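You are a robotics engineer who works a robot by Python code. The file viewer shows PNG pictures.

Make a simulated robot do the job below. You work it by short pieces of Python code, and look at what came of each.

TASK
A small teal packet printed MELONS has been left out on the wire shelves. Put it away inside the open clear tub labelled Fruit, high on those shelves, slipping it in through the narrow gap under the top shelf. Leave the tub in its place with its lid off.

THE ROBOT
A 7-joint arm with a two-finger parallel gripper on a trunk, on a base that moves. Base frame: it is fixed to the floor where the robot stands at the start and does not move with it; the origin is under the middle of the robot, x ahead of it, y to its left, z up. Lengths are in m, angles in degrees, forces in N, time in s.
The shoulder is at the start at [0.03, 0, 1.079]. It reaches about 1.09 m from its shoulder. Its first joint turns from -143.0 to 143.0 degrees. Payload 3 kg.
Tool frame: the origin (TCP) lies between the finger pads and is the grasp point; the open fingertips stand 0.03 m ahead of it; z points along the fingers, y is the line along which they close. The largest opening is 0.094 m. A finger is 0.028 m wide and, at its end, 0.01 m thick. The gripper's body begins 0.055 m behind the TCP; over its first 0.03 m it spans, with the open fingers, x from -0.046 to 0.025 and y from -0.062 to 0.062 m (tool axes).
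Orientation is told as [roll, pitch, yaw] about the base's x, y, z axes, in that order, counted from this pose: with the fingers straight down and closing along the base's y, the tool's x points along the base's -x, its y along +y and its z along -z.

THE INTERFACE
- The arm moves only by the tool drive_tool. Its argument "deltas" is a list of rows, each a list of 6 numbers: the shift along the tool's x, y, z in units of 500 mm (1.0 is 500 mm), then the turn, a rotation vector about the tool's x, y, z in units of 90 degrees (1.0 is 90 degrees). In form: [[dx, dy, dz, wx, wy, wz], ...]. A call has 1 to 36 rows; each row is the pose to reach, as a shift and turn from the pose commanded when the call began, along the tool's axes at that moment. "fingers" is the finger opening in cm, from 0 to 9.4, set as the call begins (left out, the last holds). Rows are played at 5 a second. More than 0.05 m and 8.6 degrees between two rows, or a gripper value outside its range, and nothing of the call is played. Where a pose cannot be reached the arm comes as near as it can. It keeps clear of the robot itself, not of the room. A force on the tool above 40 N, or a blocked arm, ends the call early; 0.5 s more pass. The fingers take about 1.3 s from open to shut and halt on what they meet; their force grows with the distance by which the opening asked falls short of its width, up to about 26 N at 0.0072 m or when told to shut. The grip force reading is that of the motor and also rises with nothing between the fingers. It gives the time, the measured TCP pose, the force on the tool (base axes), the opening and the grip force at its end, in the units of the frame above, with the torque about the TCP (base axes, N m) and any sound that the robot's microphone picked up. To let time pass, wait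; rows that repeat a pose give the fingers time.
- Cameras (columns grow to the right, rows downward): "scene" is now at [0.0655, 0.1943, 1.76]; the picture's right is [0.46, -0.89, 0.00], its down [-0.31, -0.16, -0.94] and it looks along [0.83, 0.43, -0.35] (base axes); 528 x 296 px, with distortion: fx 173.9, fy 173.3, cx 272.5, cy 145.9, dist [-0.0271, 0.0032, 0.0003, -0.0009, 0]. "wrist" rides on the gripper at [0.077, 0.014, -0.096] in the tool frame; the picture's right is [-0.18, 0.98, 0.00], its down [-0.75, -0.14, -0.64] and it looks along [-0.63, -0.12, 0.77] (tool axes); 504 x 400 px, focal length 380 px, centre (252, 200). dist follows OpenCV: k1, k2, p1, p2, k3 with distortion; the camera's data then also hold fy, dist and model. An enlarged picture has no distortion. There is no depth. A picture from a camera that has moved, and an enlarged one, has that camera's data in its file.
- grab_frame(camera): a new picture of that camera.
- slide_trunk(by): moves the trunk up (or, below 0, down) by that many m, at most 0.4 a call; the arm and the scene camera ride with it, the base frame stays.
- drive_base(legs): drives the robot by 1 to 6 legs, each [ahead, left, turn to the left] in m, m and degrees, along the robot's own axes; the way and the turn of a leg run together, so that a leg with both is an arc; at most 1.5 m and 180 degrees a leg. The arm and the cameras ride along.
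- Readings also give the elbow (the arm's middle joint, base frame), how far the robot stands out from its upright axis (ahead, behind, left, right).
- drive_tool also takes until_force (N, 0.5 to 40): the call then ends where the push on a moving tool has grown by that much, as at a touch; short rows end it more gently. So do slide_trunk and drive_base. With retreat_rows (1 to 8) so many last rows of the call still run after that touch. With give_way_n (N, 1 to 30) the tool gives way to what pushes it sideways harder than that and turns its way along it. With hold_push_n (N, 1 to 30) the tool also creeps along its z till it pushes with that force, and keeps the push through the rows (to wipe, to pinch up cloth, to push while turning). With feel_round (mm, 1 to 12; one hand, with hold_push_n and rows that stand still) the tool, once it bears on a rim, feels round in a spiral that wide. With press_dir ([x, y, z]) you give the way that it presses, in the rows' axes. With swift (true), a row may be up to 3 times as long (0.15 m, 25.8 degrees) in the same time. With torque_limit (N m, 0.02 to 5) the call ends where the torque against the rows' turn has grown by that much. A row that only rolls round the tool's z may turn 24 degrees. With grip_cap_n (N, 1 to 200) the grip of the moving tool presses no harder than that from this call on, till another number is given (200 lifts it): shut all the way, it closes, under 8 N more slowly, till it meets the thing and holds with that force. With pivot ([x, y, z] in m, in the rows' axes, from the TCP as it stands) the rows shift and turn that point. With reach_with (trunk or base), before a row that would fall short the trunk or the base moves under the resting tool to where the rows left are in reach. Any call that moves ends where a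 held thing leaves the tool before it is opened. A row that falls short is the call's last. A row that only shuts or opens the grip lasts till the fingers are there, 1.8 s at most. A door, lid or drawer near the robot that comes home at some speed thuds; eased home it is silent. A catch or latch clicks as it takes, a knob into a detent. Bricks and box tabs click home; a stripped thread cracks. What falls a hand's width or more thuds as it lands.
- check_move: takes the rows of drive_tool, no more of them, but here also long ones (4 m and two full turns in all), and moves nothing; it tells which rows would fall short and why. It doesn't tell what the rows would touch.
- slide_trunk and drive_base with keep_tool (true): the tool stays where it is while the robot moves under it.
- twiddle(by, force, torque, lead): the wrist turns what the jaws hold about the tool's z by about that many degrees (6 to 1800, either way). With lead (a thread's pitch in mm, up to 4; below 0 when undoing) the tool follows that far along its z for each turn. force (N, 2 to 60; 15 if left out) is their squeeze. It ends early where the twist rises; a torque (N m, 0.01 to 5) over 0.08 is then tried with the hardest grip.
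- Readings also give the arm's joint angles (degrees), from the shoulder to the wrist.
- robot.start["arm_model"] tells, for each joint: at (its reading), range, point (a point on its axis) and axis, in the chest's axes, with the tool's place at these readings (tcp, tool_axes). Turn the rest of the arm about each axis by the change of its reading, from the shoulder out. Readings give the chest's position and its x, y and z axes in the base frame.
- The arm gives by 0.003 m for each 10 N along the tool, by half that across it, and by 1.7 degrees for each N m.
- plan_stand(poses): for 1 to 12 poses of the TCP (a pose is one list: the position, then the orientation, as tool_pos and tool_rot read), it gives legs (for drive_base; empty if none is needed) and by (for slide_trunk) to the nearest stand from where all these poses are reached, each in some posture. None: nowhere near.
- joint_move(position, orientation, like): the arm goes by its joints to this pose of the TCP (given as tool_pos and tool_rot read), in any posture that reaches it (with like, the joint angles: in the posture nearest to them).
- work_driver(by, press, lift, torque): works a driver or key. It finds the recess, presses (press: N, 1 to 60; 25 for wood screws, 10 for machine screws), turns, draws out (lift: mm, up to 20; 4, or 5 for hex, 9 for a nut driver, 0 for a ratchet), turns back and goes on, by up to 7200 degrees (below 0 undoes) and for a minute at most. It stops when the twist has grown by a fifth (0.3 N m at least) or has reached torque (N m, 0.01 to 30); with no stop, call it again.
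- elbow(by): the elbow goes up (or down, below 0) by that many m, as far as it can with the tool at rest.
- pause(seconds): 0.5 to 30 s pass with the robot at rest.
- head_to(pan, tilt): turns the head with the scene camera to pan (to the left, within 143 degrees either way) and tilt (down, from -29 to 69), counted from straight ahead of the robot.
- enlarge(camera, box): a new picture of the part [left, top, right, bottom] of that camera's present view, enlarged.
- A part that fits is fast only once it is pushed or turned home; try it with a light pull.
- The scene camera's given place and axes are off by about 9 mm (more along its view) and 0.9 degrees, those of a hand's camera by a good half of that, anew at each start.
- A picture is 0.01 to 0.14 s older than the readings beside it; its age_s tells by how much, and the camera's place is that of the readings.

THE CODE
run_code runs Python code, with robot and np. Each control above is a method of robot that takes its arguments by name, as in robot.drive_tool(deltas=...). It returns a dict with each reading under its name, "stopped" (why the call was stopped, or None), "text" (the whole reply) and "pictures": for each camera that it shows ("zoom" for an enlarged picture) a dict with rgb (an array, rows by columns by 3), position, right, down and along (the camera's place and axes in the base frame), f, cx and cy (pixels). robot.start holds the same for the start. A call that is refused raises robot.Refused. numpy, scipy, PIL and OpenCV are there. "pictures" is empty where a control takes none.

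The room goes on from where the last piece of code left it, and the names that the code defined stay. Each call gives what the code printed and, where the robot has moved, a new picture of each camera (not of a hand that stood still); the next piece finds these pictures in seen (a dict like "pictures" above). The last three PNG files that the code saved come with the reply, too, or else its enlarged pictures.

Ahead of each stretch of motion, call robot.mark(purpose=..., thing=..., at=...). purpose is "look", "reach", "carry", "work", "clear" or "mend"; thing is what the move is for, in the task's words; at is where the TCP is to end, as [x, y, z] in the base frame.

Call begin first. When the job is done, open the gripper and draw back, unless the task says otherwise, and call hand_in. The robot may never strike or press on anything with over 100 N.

Request:
begin()

```text
The code runs in /workdir/runs/start0.
time: 0.0
tool_pos: [0.2576, 0.4058, 0.9992]
tool_rot: [-0.1, 0.1, 0.0]
ft_force: [0.3, 0.5, 0.3]
wrist_torque: [0.0, 0.0, -0.03]
opening: 0.0942
gripper_force: 0.0
joint angles: [-60.3, 12.9, -0.4, 27.8, 1.4, 10.1, 59.7]
elbow: [0.206, 0.3142, 1.4389]
trunk travel left (down, up): [-0.171, 0.219]
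robot x, y, heading: [-0.0004, 0.0031, -0.3]
stands out: [0.321, 0.266, 0.47, 0.238]
chest position: [0.0025, 0.0043, 1.1642]
chest axes: [[1.0, 0.0, -0.0013], [0.0, 1.0, -0.0034], [0.0013, 0.0034, 1.0]]
head pan, tilt: [27.4, 20.4]
at 0 s; pictures: scene, wrist
```

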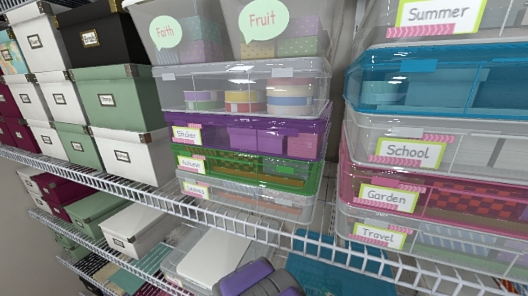

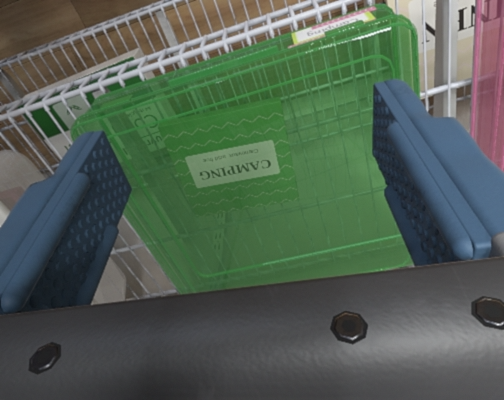

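```python
import json
s=robot.start
for k,v in s.items():
    if k not in('pictures',): print(k, v)
for k,p in s['pictures'].items():
    print(k,{a:b for a,b in p.items() if a!='rgb'})
r=robot.enlarge(camera='scene',box=[100,0,400,170])
r=robot.enlarge(camera='scene',box=[0,150,260,296])
r=robot.enlarge(camera='scene',box=[260,150,528,296])
```

```text
stopped None
text time: 0.0
tool_pos: [0.2576, 0.4058, 0.9992]
tool_rot: [-0.1, 0.1, 0.0]
ft_force: [0.3, 0.5, 0.3]
wrist_torque: [0.0, 0.0, -0.03]
opening: 0.0942
gripper_force: 0.0
joint angles: [-60.3, 12.9, -0.4, 27.8, 1.4, 10.1, 59.7]
elbow: [0.206, 0.3142, 1.4389]
trunk travel left (down, up): [-0.171, 0.219]
robot x, y, heading: [-0.0004, 0.0031, -0.3]
stands out: [0.321, 0.266, 0.47, 0.238]
chest position: [0.0025, 0.0043, 1.1642]
chest axes: [[1.0, 0.0, -0.0013], [0.0, 1.0, -0.0034], [0.0013, 0.0034, 1.0]]
head pan, tilt: [27.4, 20.4]
time 0.0
tool_pos [0.2576, 0.4058, 0.9992]
tool_rot [-0.1, 0.1, 0.0]
ft_force [0.3, 0.5, 0.3]
wrist_torque [0.0, 0.0, -0.03]
opening 0.0942
gripper_force 0.0
joint angles [-60.3, 12.9, -0.4, 27.8, 1.4, 10.1, 59.7]
elbow [0.206, 0.3142, 1.4389]
trunk travel left (down, up) [-0.171, 0.219]
robot x, y, heading [-0.0004, 0.0031, -0.3]
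stands out [0.321, 0.266, 0.47, 0.238]
chest position [0.0025, 0.0043, 1.1642]
chest axes [[1.0, 0.0, -0.0013], [0.0, 1.0, -0.0034], [0.0013, 0.0034, 1.0]]
head pan, tilt [27.4, 20.4]
arm_model {'at': [-60.35, 12.85, -0.4, 27.76, 1.36, 10.1, 59.7], 'range': [[-141.0, 141.0], [-24.0, 37.0], [-36.0, 36.0], [-17.0, 37.0], [-164.0, 164.0], [-39.0, 39.0], [-172.0, 172.0]], 'point': [[0.0286, -0.0037, -0.0841], [0.0505, 0.0345, 0.129], [0.092, 0.1082, 0.2359], [0.204, 0.3099, 0.2766], [0.2215, 0.3399, 0.2179], [0.2552, 0.3981, 0.0346], [0.2552, 0.3985, -0.0254]], 'axis': [[0.0013, 0.0034, -1.0], [-2.6071, 1.4842, 0.0017], [0.7754, 1.3634, -1.241], [-3.4929, 1.9488, -0.0414], [0.2558, 0.4403, -0.8606], [-2.5895, 1.5148, 0.0052], [0.0014, 0.0058, -1.0]], 'slides': [False, False, False, False, False, False, False], 'tcp': [0.2554, 0.3993, -0.1604], 'tool_axes': [[-1.0, 0.0004, -0.0014], [0.0004, 1.0, 0.0058], [0.0014, 0.0058, -1.0]]}
scene {'position': array([0.0655, 0.1943, 1.76  ]), 'right': array([ 0.4598, -0.888 ,  0.0024]), 'down': array([-0.3103, -0.1632, -0.9365]), 'along': array([ 0.832 ,  0.4299, -0.3506]), 'f': 173.9, 'cx': 272.5, 'cy': 145.9, 'fy': 173.3, 'dist': array([-0.0271,  0.0032,  0.0003, -0.0009,  0.    ]), 'model': 'radial', 'age_s': 0.045}
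wrist {'position': array([0.1831, 0.4214, 1.0957]), 'right': array([ 0.1851,  0.9827, -0.0022]), 'down': array([ 0.754 , -0.1406,  0.6417]), 'along': array([ 0.6303, -0.1204, -0.7669]), 'f': 379.5, 'cx': 252.0, 'cy': 200.0, 'age_s': 0.038}
at 0 s; pictures: 002_zoom.png, 003_zoom.png, 004_zoom.png
```

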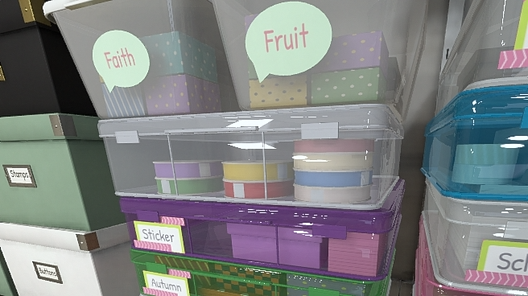

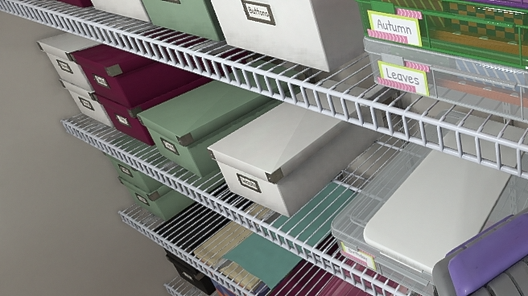

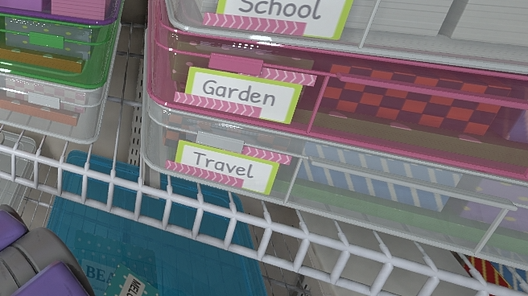

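```python
from PIL import Image
import cv2
pics={}
pics['s0']=robot.start['pictures']['scene']
pics['w0']=robot.start['pictures']['wrist']
robot.mark(purpose='look',thing='MELONS packet',at=[0.2576,0.4058,0.9992])
r=robot.head_to(pan=10,tilt=50)
print(r['text'])
print(r['pictures'].keys())
```

```text
time: 1.3
tool_pos: [0.2575, 0.4063, 0.9994]
tool_rot: [-0.1, 0.1, 0.0]
ft_force: [0.4, 0.1, 0.2]
wrist_torque: [-0.03, -0.02, 0.0]
opening: 0.0942
gripper_force: 0.1
joint angles: [-60.4, 12.9, -0.4, 27.7, 1.4, 10.2, 59.7]
elbow: [0.206, 0.3142, 1.4389]
trunk travel left (down, up): [-0.171, 0.219]
robot x, y, heading: [-0.0004, 0.0031, -0.3]
stands out: [0.321, 0.266, 0.471, 0.238]
chest position: [0.0025, 0.0043, 1.1642]
chest axes: [[1.0, 0.0, -0.0013], [0.0, 1.0, -0.0034], [0.0013, 0.0034, 1.0]]
head pan, tilt: [10.0, 50.0]
dict_keys([])
at 1 s; pictures: scene, wrist
```

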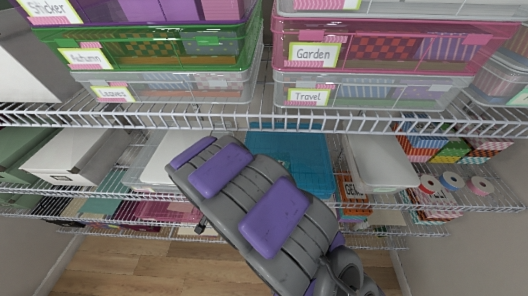

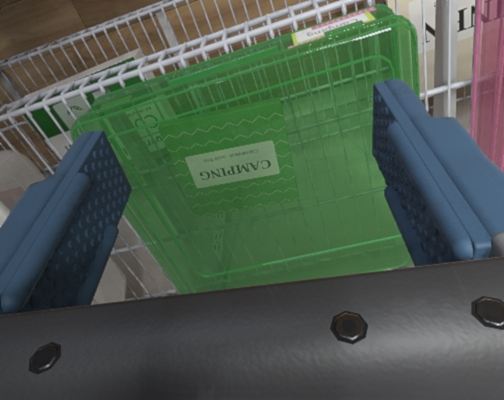

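```python
pics['s1']=seen['scene']
print({a:b for a,b in seen['scene'].items() if a!='rgb'})
r=robot.enlarge(camera='scene',box=[220,120,360,210]); pics['z1']=r['pictures']['zoom']
print({a:b for a,b in pics['z1'].items() if a!='rgb'})
r=robot.enlarge(camera='scene',box=[320,110,528,240])
r=robot.enlarge(camera='scene',box=[0,110,230,250])
```

```text
{'position': array([0.0561, 0.1605, 1.7098]), 'right': array([ 0.1731, -0.9849,  0.0031]), 'down': array([-0.7554, -0.1348, -0.6413]), 'along': array([ 0.632 ,  0.1087, -0.7673]), 'f': 173.9, 'cx': 272.5, 'cy': 145.9, 'fy': 173.3, 'dist': array([-0.0271,  0.0032,  0.0003, -0.0009,  0.    ]), 'model': 'radial', 'age_s': 0.052}
{'position': array([0.0561, 0.1605, 1.7098]), 'right': array([ 0.1731, -0.9849,  0.0031]), 'down': array([-0.7554, -0.1348, -0.6413]), 'along': array([ 0.632 ,  0.1087, -0.7673]), 'f': 564.1, 'cx': 205.9, 'cy': 85.1, 'age_s': 0.052}
at 1 s; pictures: 007_zoom.png, 008_zoom.png, 009_zoom.png
```

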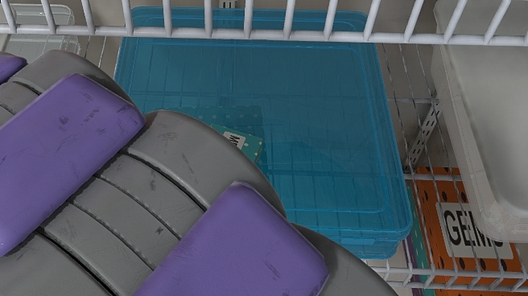

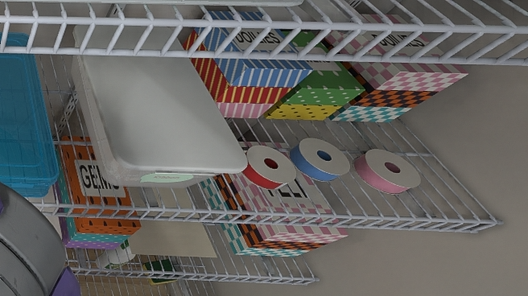

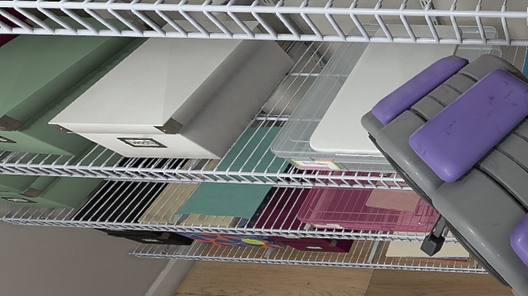

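```python
robot.mark(purpose='look',thing='Fruit tub',at=[0.2576,0.4058,0.9992])
r=robot.head_to(pan=22,tilt=-12)
r=robot.grab_frame(camera='scene'); pics['s2']=r['pictures']['scene']
print({a:b for a,b in pics['s2'].items() if a!='rgb'})
r=robot.enlarge(camera='scene',box=[160,60,400,220]); pics['z2']=r['pictures']['zoom']
print({a:b for a,b in pics['z2'].items() if a!='rgb'})
```

```text
{'position': array([0.0607, 0.1818, 1.8183]), 'right': array([ 0.3736, -0.9276,  0.0027]), 'down': array([ 0.1923,  0.0746, -0.9785]), 'along': array([0.9075, 0.366 , 0.2063]), 'f': 173.9, 'cx': 272.5, 'cy': 145.9, 'fy': 173.3, 'dist': array([-0.0271,  0.0032,  0.0003, -0.0009,  0.    ]), 'model': 'radial', 'age_s': 0.04}
{'position': array([0.0607, 0.1818, 1.8183]), 'right': array([ 0.3736, -0.9276,  0.0027]), 'down': array([ 0.1923,  0.0746, -0.9785]), 'along': array([0.9075, 0.366 , 0.2063]), 'f': 314.2, 'cx': 249.3, 'cy': 159.1, 'age_s': 0.04}
at 3 s; pictures: scene, wrist, 012_zoom.png
```

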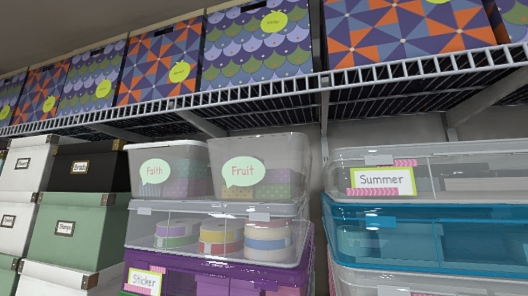

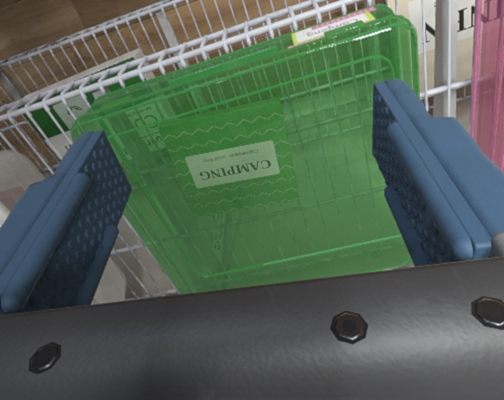

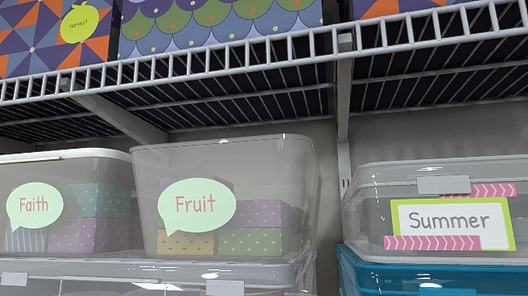

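```python
def ray(p,u,v):
    if 'dist' in p and p.get('dist') is not None:
        K=np.array([[p['f'],0,p['cx']],[0,p.get('fy',p['f']),p['cy']],[0,0,1.]])
        x,y=cv2.undistortPoints(np.array([[[u,v]]],float),K,np.array(p['dist'],float))[0,0]
    else:
        x=(u-p['cx'])/p['f']; y=(v-p['cy'])/p.get('fy',p['f'])
    d=p['right']*x+p['down']*y+p['along']
    return np.array(p['position']),d/np.linalg.norm(d)
def proj(p,X):
    X=np.atleast_2d(X)-p['position']
    c=np.stack([X@p['right'],X@p['down'],X@p['along']],1)
    K=np.array([[p['f'],0,p['cx']],[0,p.get('fy',p['f']),p['cy']],[0,0,1.]])
    d=np.array(p['dist'],float) if p.get('dist') is not None else np.zeros(5)
    return cv2.projectPoints(c,np.zeros(3),np.zeros(3),K,d)[0][:,0]
def hit(p,u,v,ax,val):
    o,d=ray(p,u,v); t=(val-o[ax])/d[ax]; return o+t*d
def tri(obs):
    A=np.zeros((3,3));b=np.zeros(3)
    for p,u,v in obs:
        o,d=ray(p,u,v);M=np.eye(3)-np.outer(d,d);A+=M;b+=M@o
    X=np.linalg.solve(A,b)
    return X,[np.round(proj(p,X)[0]-[u,v],1) for p,u,v in obs]
def save(p,name,box=None,s=3,pts=None):
    im=Image.fromarray(p['rgb'].astype(np.uint8))
    if box is None: box=[0,0,im.width,im.height]
    im=im.crop(box).resize((int((box[2]-box[0])*s),int((box[3]-box[1])*s)),Image.BICUBIC)
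    a=np.array(im)
    if pts is not None:
        for u,v in pts: cv2.drawMarker(a,(int((u+.5-box[0])*s),int((v+.5-box[1])*s)),(255,0,0),cv2.MARKER_CROSS,10,1)
    Image.fromarray(a).save(name)
def info(p): print({a:b for a,b in p.items() if a!='rgb'})
np.set_printoptions(precision=4,suppress=True)
pics['z2a']=robot.enlarge(camera='scene',box=[200,120,320,210])['pictures']['zoom']
pics['z2b']=robot.enlarge(camera='scene',box=[170,60,340,150])['pictures']['zoom']
info(pics['z2a']);info(pics['z2b'])
save(pics['z2a'],'a.png',s=2);save(pics['z2b'],'b.png',s=2);save(pics['s0'],'c.png',s=3)
```

```text
{'position': array([0.0607, 0.1818, 1.8183]), 'right': array([ 0.3736, -0.9276,  0.0027]), 'down': array([ 0.1923,  0.0746, -0.9785]), 'along': array([0.9075, 0.366 , 0.2063]), 'f': 566.9, 'cx': 304.9, 'cy': 85.0, 'age_s': 0.04}
{'position': array([0.0607, 0.1818, 1.8183]), 'right': array([ 0.3736, -0.9276,  0.0027]), 'down': array([ 0.1923,  0.0746, -0.9785]), 'along': array([0.9075, 0.366 , 0.2063]), 'f': 533.2, 'cx': 318.5, 'cy': 275.8, 'age_s': 0.04}
at 3 s; pictures: a.png, b.png, c.png
```

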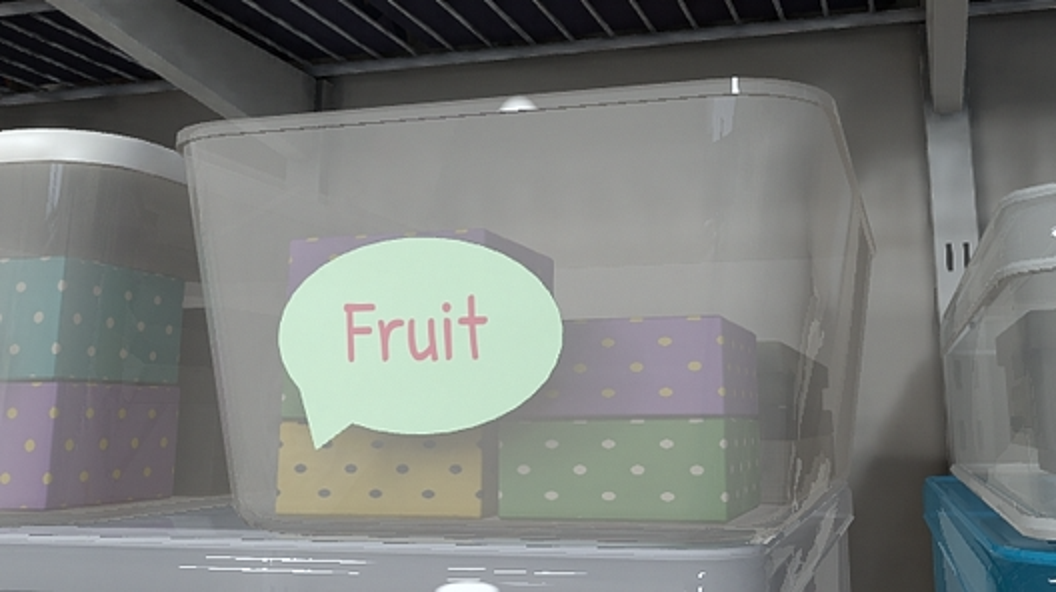

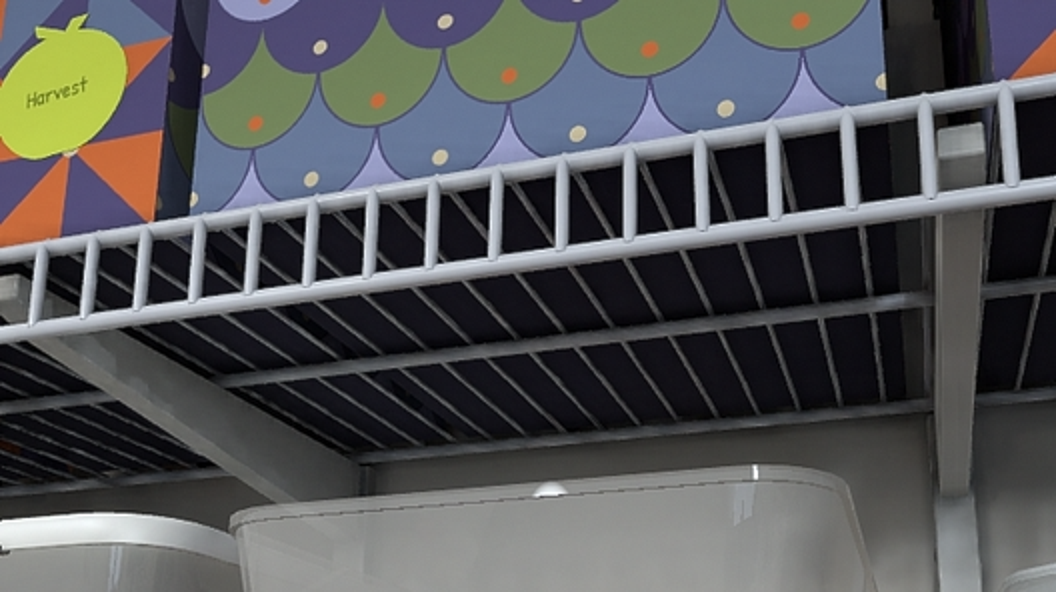

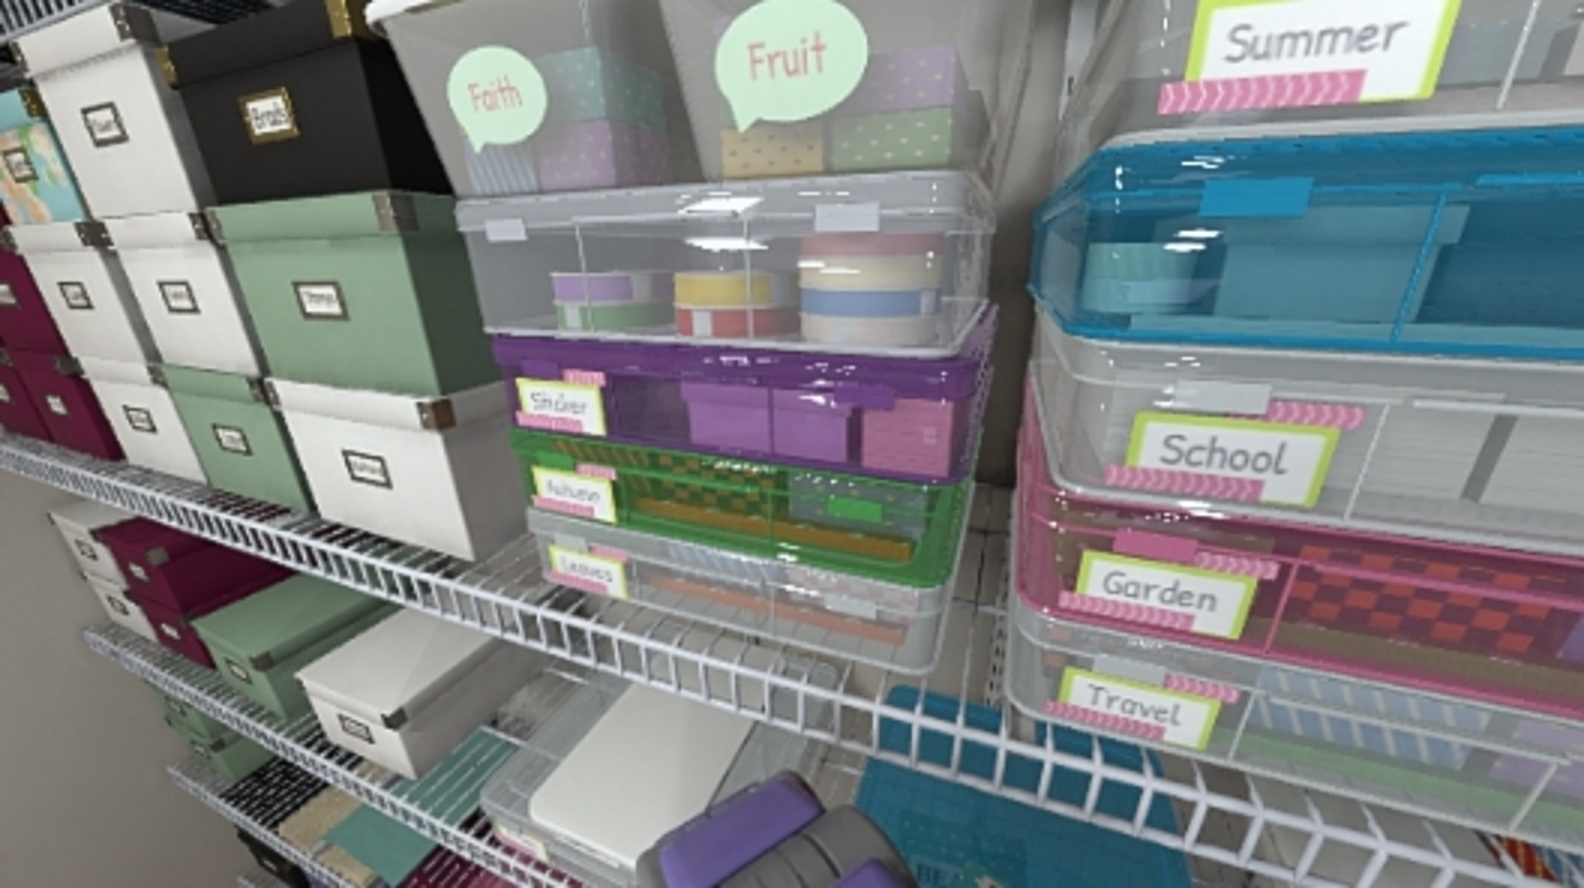

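```python
def P(name,u,v,s=1): return (pics[name],(u+.5)/s-.5,(v+.5)/s-.5)
print('fruit tip',tri([P('z2a',316,449,2),P('s0',741,131,3)]))
print('purple box corner',tri([P('z2a',722,316,2),P('s0',952,46,3)]))
save(pics['s1'],'a.png',s=3);save(pics['s2'],'b.png',s=3);save(pics['z1'],'c.png',s=3)
```

```text
fruit tip (array([0.2891, 0.3491, 1.8091]), [array([-1.5, -0.2]), array([0.5, 0.1])])
purple box corner (array([0.3272, 0.2627, 1.8409]), [array([-5.4, -0.5]), array([2.1, 0.1])])
at 3 s; pictures: a.png, b.png, c.png
```

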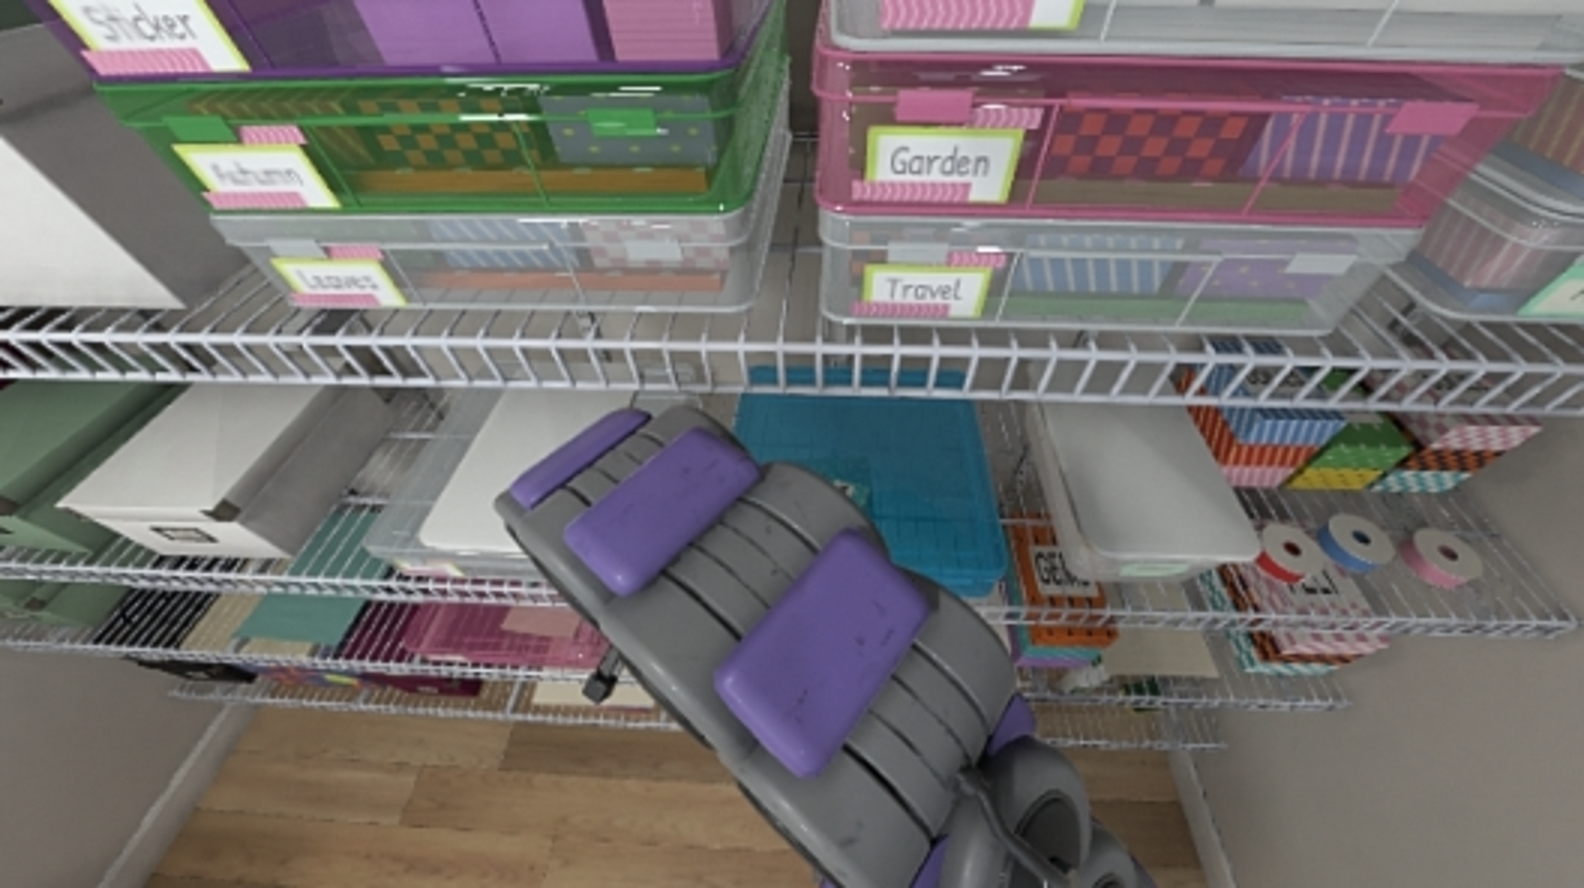

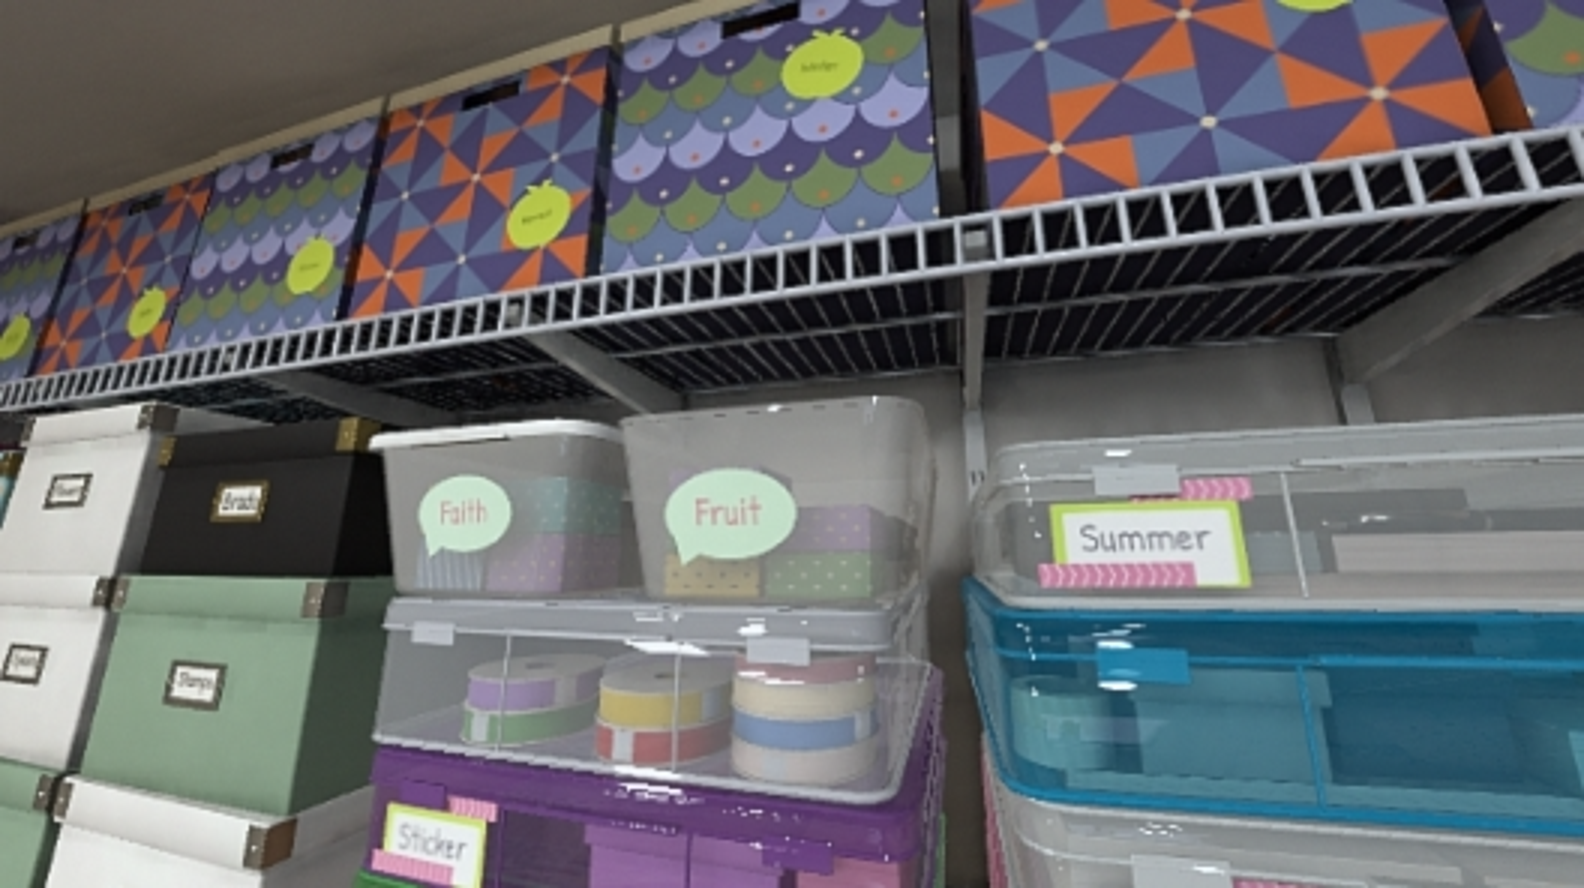

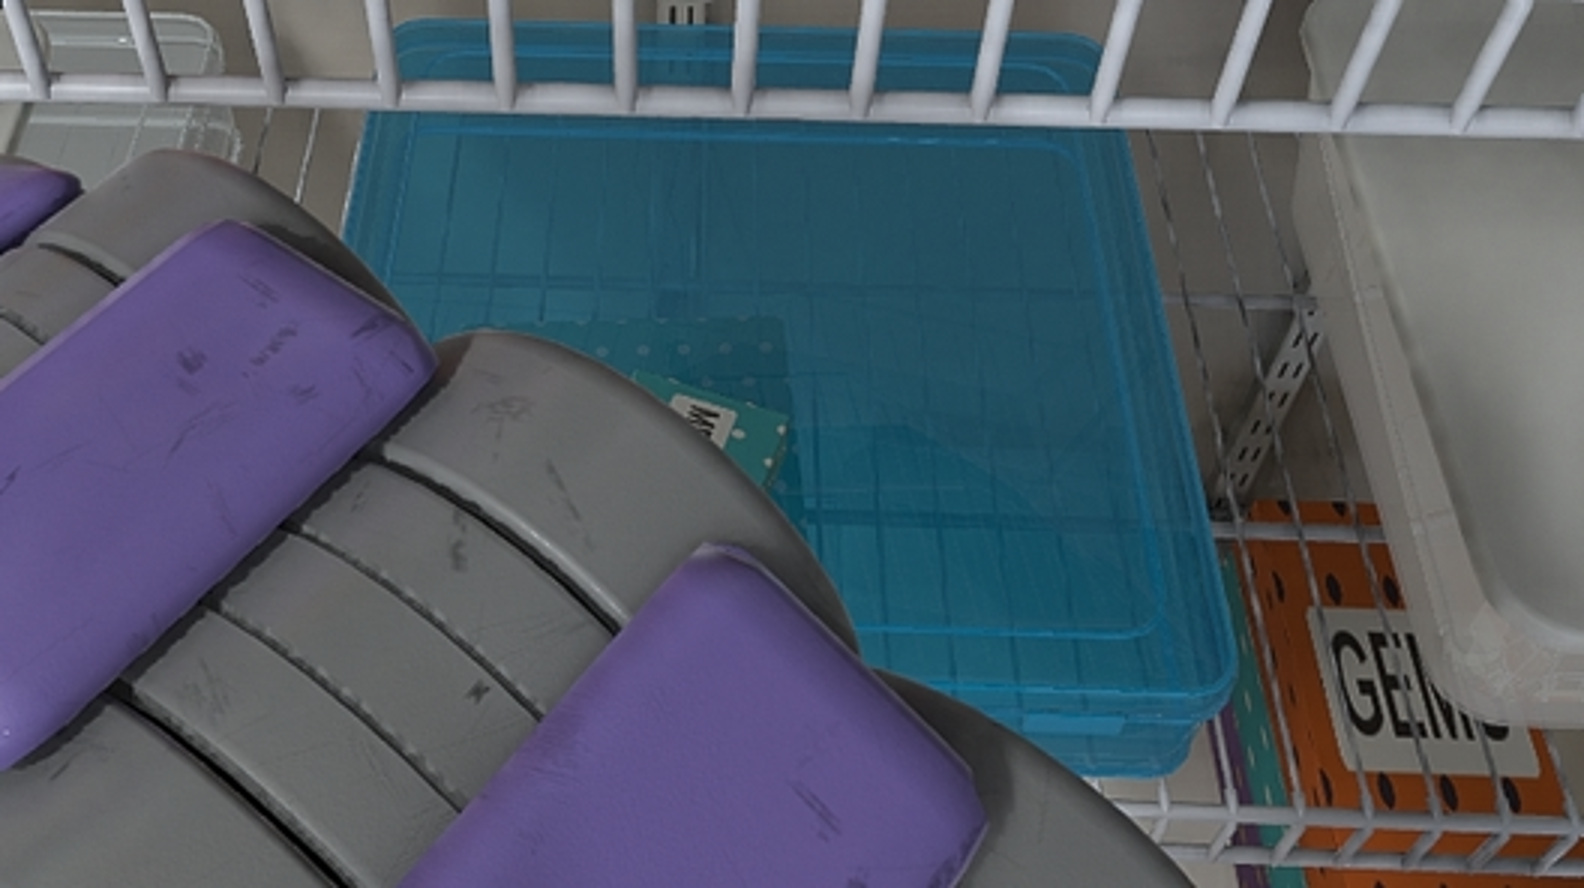

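```python
robot.mark(purpose='look',thing='free floor behind the robot',at=[0.2576,0.4058,0.9992])
r=robot.head_to(pan=140,tilt=40)
r=robot.grab_frame(camera='scene'); pics['s3']=r['pictures']['scene']
info(pics['s3'])
save(pics['s3'],'a.png',s=3)
```

```text
{'position': array([-0.1004,  0.207 ,  1.7255]), 'right': array([ 0.6443,  0.7648, -0.0034]), 'down': array([ 0.4912, -0.4172, -0.7647]), 'along': array([-0.5862,  0.491 , -0.6444]), 'f': 173.9, 'cx': 272.5, 'cy': 145.9, 'fy': 173.3, 'dist': array([-0.0271,  0.0032,  0.0003, -0.0009,  0.    ]), 'model': 'radial', 'age_s': 0.044}
at 5 s; pictures: scene, wrist, a.png
```

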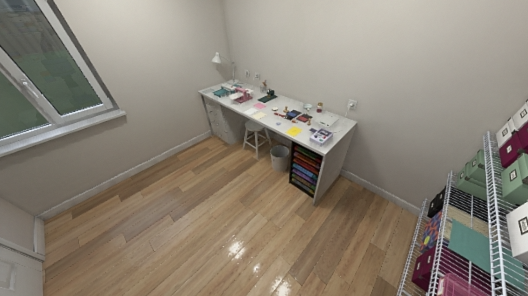

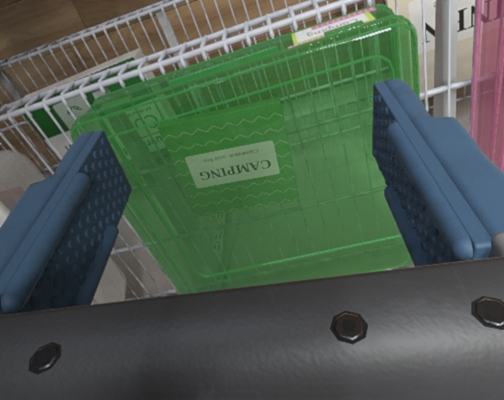

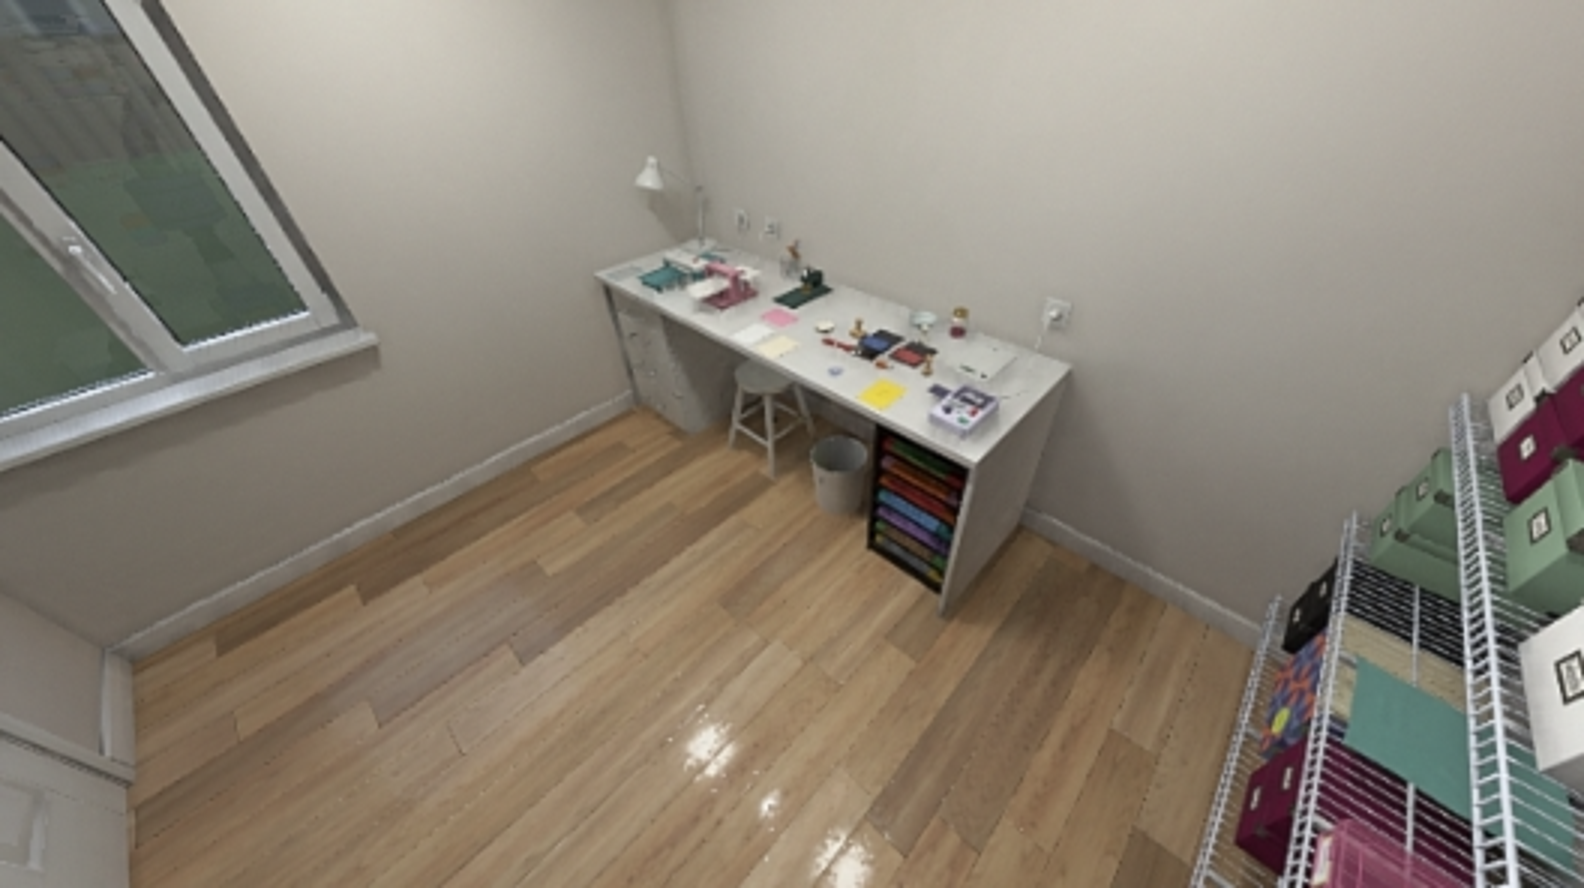

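```python
from scipy.spatial.transform import Rotation as Rot
from scipy.optimize import least_squares
import os
print(os.listdir('.'))
im=Image.open('004_zoom.png'); print(im.info)
def matches(a,b,ratio=0.75,s=3):
    sift=cv2.SIFT_create(4000,contrastThreshold=0.02)
    out=[]
    ks=[]
    for p in (a,b):
        g=cv2.cvtColor(cv2.resize(p['rgb'].astype(np.uint8),None,fx=s,fy=s,interpolation=cv2.INTER_CUBIC),cv2.COLOR_RGB2GRAY)
        ks.append(sift.detectAndCompute(g,None))
    m=cv2.BFMatcher().knnMatch(ks[0][1],ks[1][1],k=2)
    for x,y in m:
        if x.distance<ratio*y.distance:
            out.append(((np.array(ks[0][0][x.queryIdx].pt)+.5)/s-.5,(np.array(ks[1][0][x.trainIdx].pt)+.5)/s-.5))
    return out
m01=matches(pics['s0'],pics['s1']);m02=matches(pics['s0'],pics['s2'])
print(len(m01),len(m02))
for nm,mm in(('s1',m01),('s2',m02)):
    XX=[]
    for a,b in mm:
        X,e=tri([(pics['s0'],*a),(pics[nm],*b)])
        if np.abs(e).max()<3: XX.append(np.r_[X,e[0]])
    XX=np.array(XX);print(nm,len(XX),np.percentile(XX[:,0],[10,25,50,75,90]),XX[:,3:].mean(0))
# floor features
print(hit(*P('s3',1262,648,3),2,0),hit(*P('s3',133,662,3),2,0),hit(*P('s1',256,712,3),2,0),hit(*P('s1',128,888,3),2,0),hit(*P('s1',1168,756,3),2,0),hit(*P('s1',1200,888,3),2,0))
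# wire spacing
for x in (0.32,0.35,0.38):
    print(x,[hit(*P('s1',u,v,3),0,x) for u,v in [(742,346),(1137,353),(1575,620),(1350,702),(1225,745)]])
save(pics['w0'],'a.png',s=2)
```

```text
['now.json', '.link', '.new', 'a.png', '.mark', 'c.png', '.shown', 'printed.txt', 'pics', 'b.png']
Traceback (most recent call last):
  File "code8", line 5, in <module>
    im=Image.open('004_zoom.png'); print(im.info)
FileNotFoundError: [Errno 2] No such file or directory: '004_zoom.png'
at 5 s; pictures: none, as the robot has not moved
```

```python
def matches(a,b,ratio=0.75,s=3):
    sift=cv2.SIFT_create(4000,contrastThreshold=0.02)
    out=[]
    ks=[]
    for p in (a,b):
        g=cv2.cvtColor(cv2.resize(p['rgb'].astype(np.uint8),None,fx=s,fy=s,interpolation=cv2.INTER_CUBIC),cv2.COLOR_RGB2GRAY)
        ks.append(sift.detectAndCompute(g,None))
    m=cv2.BFMatcher().knnMatch(ks[0][1],ks[1][1],k=2)
    for x,y in m:
        if x.distance<ratio*y.distance:
            out.append(((np.array(ks[0][0][x.queryIdx].pt)+.5)/s-.5,(np.array(ks[1][0][x.trainIdx].pt)+.5)/s-.5))
    return out
m01=matches(pics['s0'],pics['s1']);m02=matches(pics['s0'],pics['s2'])
print(len(m01),len(m02))
for nm,mm in(('s1',m01),('s2',m02)):
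    XX=[]
    for a,b in mm:
        X,e=tri([(pics['s0'],*a),(pics[nm],*b)])
        if np.abs(e).max()<3: XX.append(np.r_[X,e[0]])
    XX=np.array(XX);print(nm,len(XX),np.percentile(XX[:,0],[10,25,50,75,90]),XX[:,3:].mean(0))
print(hit(*P('s3',1262,648,3),2,0),hit(*P('s3',133,662,3),2,0),hit(*P('s1',256,712,3),2,0),hit(*P('s1',128,888,3),2,0),hit(*P('s1',1168,756,3),2,0),hit(*P('s1',1200,888,3),2,0))
for x in (0.32,0.35,0.38):
    print(x,[hit(*P('s1',u,v,3),0,x) for u,v in [(742,346),(1137,353),(1575,620),(1350,702),(1225,745)]])
save(pics['w0'],'a.png',s=2)
```

```text
143 141
s1 74 [0.2695 0.289  0.3087 0.3109 0.3124] [-0.8703  0.3338]
s2 53 [0.0549 0.2515 0.2794 0.2951 0.3017] [0.1113 0.034 ]
[0.2184 1.9741 0.    ] [-2.2934 -1.0946  0.    ] [ 0.1016  1.889  -0.    ] [-0.3137  1.8696 -0.    ] [ 0.4664 -0.7943  0.    ] [ 0.1698 -0.8072  0.    ]
0.32 [array([0.32  , 0.2592, 1.4773]), array([0.32  , 0.0148, 1.509 ]), array([ 0.32  , -0.4552,  1.2852]), array([ 0.32  , -0.4694,  1.0177]), array([ 0.32  , -0.4784,  0.7422])]
0.35 [array([0.35  , 0.2704, 1.4509]), array([ 0.35  , -0.0018,  1.4861]), array([ 0.35  , -0.5252,  1.2369]), array([ 0.35 , -0.541,  0.939]), array([ 0.35  , -0.551 ,  0.6322])]
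0.38 [array([0.38  , 0.2816, 1.4244]), array([ 0.38  , -0.0183,  1.4633]), array([ 0.38  , -0.5951,  1.1886]), array([ 0.38  , -0.6126,  0.8604]), array([ 0.38  , -0.6237,  0.5222])]
at 5 s; pictures: a.png
```

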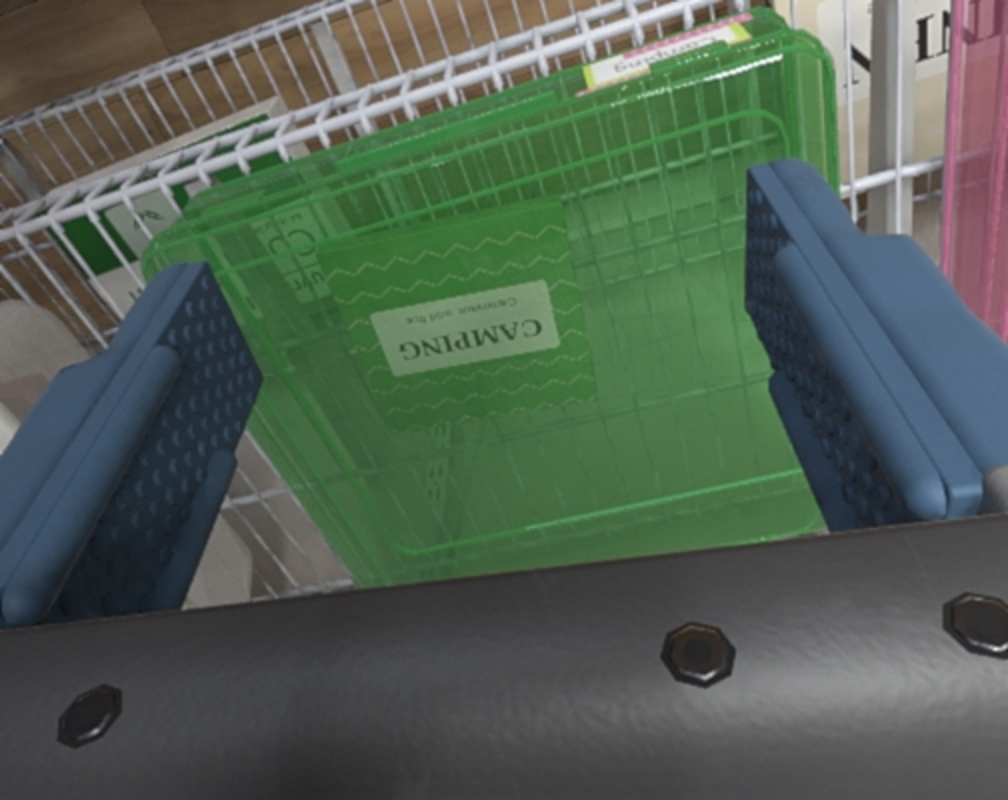

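```python
def hd(n,a,b,s,z):
    A=hit(*P(n,*a,s),2,z);B=hit(*P(n,*b,s),2,z);d=A-B
    return np.degrees(np.arctan2(-d[0],d[1])),A,B
print(hd('s1',(10,337),(1575,370),3,1.48))
print(hd('s1',(10,566),(1575,620),3,1.15))
print(hd('s0',(10,434),(1575,862),3,1.48))
print(hd('s2',(10,383),(1575,126),3,2.0))
print(hd('w0',(700,-3),(0,218),2,0.8))
print(hd('w0',(370,0),(0,128),2,0.5))
print(hd('s3',(1450,400),(1478,880),3,1.48))
print(hd('s3',(1350,515),(1283,880),3,1.1))
```

```text
(np.float64(8.33964074817671), array([0.238 , 0.7834, 1.48  ]), array([ 0.3982, -0.3094,  1.48  ]))
(np.float64(7.971775970861024), array([0.1503, 1.1605, 1.15  ]), array([ 0.404 , -0.6512,  1.15  ]))
(np.float64(7.558275220815774), array([0.1379, 1.7145, 1.48  ]), array([ 0.3743, -0.0671,  1.48  ]))
(np.float64(5.775490644059595), array([0.2231, 1.2643, 2.    ]), array([ 0.357 , -0.0592,  2.    ]))
(np.float64(6.012647817170272), array([0.257 , 0.4767, 0.8   ]), array([0.2879, 0.1836, 0.8   ]))
(np.float64(6.165678498456876), array([0.2907, 0.3026, 0.5   ]), array([ 0.3246, -0.0112,  0.5   ]))
(np.float64(7.433031240878266), array([-0.0226,  0.8263,  1.48  ]), array([0.0308, 0.4168, 1.48  ]))
(np.float64(6.991121693128714), array([0.034 , 1.2157, 1.1   ]), array([0.1094, 0.6008, 1.1   ]))
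at 5 s; pictures: none, as the robot has not moved
```

```python
AM=robot.start['arm_model']
q0=np.array(AM['at']);PT=np.array(AM['point']);AX=np.array(AM['axis']);RG=np.array(AM['range'])
def fk(q,chest=np.array([0.0025,0.0043,1.1642]),hd=0):
    R=np.eye(3);t=np.zeros(3);pts=[]
    for i in range(7):
        pts.append(R@PT[i]+t)
        Ri=Rot.from_rotvec(AX[i]*np.radians(q[i]-q0[i])).as_matrix()
        t=R@(PT[i]-Ri@PT[i])+t;R=R@Ri
    p=R@np.array(AM['tcp'])+t;T=R@np.array(AM['tool_axes']).T
    H=Rot.from_euler('z',hd,degrees=True).as_matrix()
    return H@p+chest,H@T,np.array(pts)@H.T+chest
R0=np.diag([-1.,1,-1])
def rpy2R(r): return Rot.from_euler('xyz',r,degrees=True).as_matrix()@R0
def R2rpy(R): return Rot.from_matrix(R@R0).as_euler('xyz',degrees=True)
def handR(yaw,down,top=True,roll=0):
    y,d=np.radians([yaw,down])
    z=np.array([np.cos(y)*np.cos(d),np.sin(y)*np.cos(d),-np.sin(d)])
    up=np.array([np.cos(y)*np.sin(d),np.sin(y)*np.sin(d),np.cos(d)])
    x=up if top else -up
    return np.stack([x,np.cross(z,x),z],1)@Rot.from_euler('z',roll,degrees=True).as_matrix()
def ik(p,R,qi,chest,hd,w=1e-4):
    def f(q):
        a,T,_=fk(q,chest,hd)
        return np.r_[a-p,0.3*Rot.from_matrix(T@R.T).as_rotvec(),w*np.radians(q-qi)*np.linalg.norm(AX,axis=1),w*5*np.radians(q[2])]
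    s=least_squares(f,np.clip(qi,RG[:,0]+.1,RG[:,1]-.1),bounds=(RG[:,0],RG[:,1]))
    return s.x,np.linalg.norm(s.fun[:6])
print(fk(q0)[0])
for bx,by in[(-0.35,0.0),(-0.3,0.0),(-0.3,0.2),(-0.3,0.35),(-0.2,0.35)]:
  for nm,p,R,dz in[('pick',[0.40,0.19,1.17],handR(-13,20),-0.1),('pre',[0.25,0.22,1.23],handR(-13,20),-0.1),('place',[0.42,0.35,1.97],handR(6.5,5),0.219)]:
    ch=np.array([bx,by,1.1642+dz])
    for qi in([0,0,0,20,90,15,90],[0,0,0,20,-90,15,-90]):
        q,e=ik(np.array(p),R,np.array(qi,float),ch,0)
        print(bx,by,nm,q.round(0),round(e,3),fk(q,ch)[2][3].round(2))
```

```text
[0.2579 0.4036 1.0038]
-0.35 0.0 pick [-19.  12.  -1.  20.  89. -10. 106.] 0.0 [0.01 0.12 1.35]
-0.35 0.0 pick [-26.  12.  -1.  20. -89.  12. -74.] 0.0 [-0.    0.16  1.35]
-0.35 0.0 pre [-29.   4.  -3.  28.  83. -12. 125.] 0.0 [-0.1   0.14  1.46]
-0.35 0.0 pre [-38.   5.  -1.  29. -98.  16. -54.] 0.0 [-0.11  0.17  1.46]
-0.35 0.0 place [-30.   9.   1.   8. 144. -10.  28.] 0.139 [-0.04  0.15  1.72]
-0.35 0.0 place [ -30.    9.   -1.    5.  -30.   15. -157.] 0.139 [-0.05  0.16  1.72]
-0.3 0.0 pick [-21.  10.  -2.  24.  79. -11. 121.] 0.0 [0.03 0.13 1.39]
-0.3 0.0 pick [ -29.   10.   -1.   24. -102.   13.  -55.] 0.0 [0.02 0.16 1.39]
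-0.3 0.0 pre [-33.   3.  -4.  31.  80. -13. 131.] 0.0 [-0.08  0.15  1.48]
-0.3 0.0 pre [ -42.    3.   -0.   32. -100.   17.  -47.] 0.0 [-0.09  0.16  1.48]
-0.3 0.0 place [-32.   8.   1.   8. 143. -12.  28.] 0.108 [-0.    0.16  1.73]
-0.3 0.0 place [ -32.    8.   -2.    5.  -32.   16. -156.] 0.108 [-0.01  0.17  1.73]
-0.3 0.2 pick [ -2.   8.   1.  27.  38.  -8. 148.] 0.0 [0.04 0.2  1.42]
-0.3 0.2 pick [  -7.    7.    4.   30. -147.   12.  -28.] 0.0 [0.04 0.21 1.42]
-0.3 0.2 pre [ -7.  -0.   1.  35.  38. -11. 152.] 0.0 [-0.08  0.21  1.51]
-0.3 0.2 pre [ -12.   -0.  -17.   34.   26.   -6. -165.] 0.0 [-0.1   0.33  1.48]
-0.3 0.2 place [-28.   7.   8.   3. -15.  18. 172.] 0.061 [0.01 0.29 1.75]
-0.3 0.2 place [ -14.    6.   -1.    5.   -9.   18. -172.] 0.052 [0.01 0.27 1.76]
-0.3 0.35 pick [ 11.   8.   8.  25.   5.  -5. 160.] 0.0 [0.02 0.24 1.41]
-0.3 0.35 pick [  16.    8.   -8.   25.   -5.   -5. -161.] 0.0 [0.04 0.31 1.41]
-0.3 0.35 pre [ 16.  -0.   8.  34.   6.  -9. 158.] 0.0 [-0.1   0.24  1.5 ]
-0.3 0.35 pre [  11.   -0.   -8.   34.   -9.   -9. -157.] 0.0 [-0.07  0.35  1.5 ]
-0.3 0.35 place [  0.   6.   1.   5.   9.  18. 172.] 0.042 [0.02 0.34 1.76]
-0.3 0.35 place [  17.    6.   -8.    3.   18.   19. -172.] 0.051 [0.02 0.31 1.75]
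-0.2 0.35 pick [ 16.   5.   7.  32.  -3. -10. 166.] 0.0 [0.07 0.23 1.45]
-0.2 0.35 pick [  15.    5.   -6.   32.   -7.  -10. -164.] 0.0 [0.1  0.31 1.46]
-0.2 0.35 pre [ 21.  -4.   5.  37.  -4.  -7. 172.] 0.033 [-0.06  0.27  1.53]
-0.2 0.35 pre [  18.   -4.    0.   37.  -11.   -8. -172.] 0.034 [-0.05  0.3   1.53]
-0.2 0.35 place [ 11.  -1.  -4.  12.  24.  17. 171.] 0.0 [0.02 0.33 1.83]
-0.2 0.35 place [ -26.   -4.   14.   15.  -45.   14. -172.] 0.037 [-0.01  0.33  1.83]
at 5 s; pictures: none, as the robot has not moved
```

```python
robot.mark(purpose='reach',thing='MELONS packet',at=[-0.092,0.408,0.999])
r=robot.drive_base(legs=[[-0.35,0,0]])
print(r['text'])
r=robot.head_to(pan=5,tilt=15)
last=r
print(r['text'])
pics['s4']=robot.grab_frame(camera='scene')['pictures']['scene'];info(pics['s4'])
save(pics['s4'],'a.png',s=3)
```

```text
time: 7.8
tool_pos: [-0.098, 0.4075, 0.9982]
tool_rot: [-0.2, 0.1, 0.4]
ft_force: [1.0, -0.5, 0.6]
wrist_torque: [0.02, -0.01, -0.01]
opening: 0.0942
gripper_force: 0.0
joint angles: [-60.3, 12.9, -0.4, 27.7, 1.3, 10.1, 59.7]
elbow: [-0.1528, 0.3149, 1.4354]
trunk travel left (down, up): [-0.171, 0.219]
robot x, y, heading: [-0.3529, 0.0016, 0.3]
stands out: [0.321, 0.287, 0.471, 0.238]
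chest position: [-0.3535, 0.0045, 1.163]
chest axes: [[1.0, 0.0071, -0.0014], [-0.0071, 1.0, -0.0034], [0.0013, 0.0034, 1.0]]
head pan, tilt: [139.9, 40.1]
time: 10.4
tool_pos: [-0.0979, 0.4075, 0.9983]
tool_rot: [-0.2, 0.1, 0.4]
ft_force: [-0.6, 0.4, 0.0]
wrist_torque: [0.02, 0.04, -0.01]
opening: 0.0942
gripper_force: 0.0
joint angles: [-60.3, 12.9, -0.4, 27.7, 1.4, 10.1, 59.7]
elbow: [-0.1528, 0.3149, 1.4354]
trunk travel left (down, up): [-0.171, 0.219]
robot x, y, heading: [-0.3525, 0.0016, 0.3]
stands out: [0.321, 0.287, 0.471, 0.238]
chest position: [-0.3532, 0.0044, 1.163]
chest axes: [[1.0, 0.007, -0.0013], [-0.007, 1.0, -0.0034], [0.0013, 0.0034, 1.0]]
head pan, tilt: [5.1, 14.9]
{'position': array([-0.2773,  0.1549,  1.7702]), 'right': array([ 0.0952, -0.9954,  0.0032]), 'down': array([-0.2574, -0.0278, -0.9659]), 'along': array([ 0.9616,  0.0912, -0.2589]), 'f': 173.9, 'cx': 272.5, 'cy': 145.9, 'fy': 173.3, 'dist': array([-0.0271,  0.0032,  0.0003, -0.0009,  0.    ]), 'model': 'radial', 'age_s': 0.04}
at 10 s; pictures: scene, wrist, a.png
```

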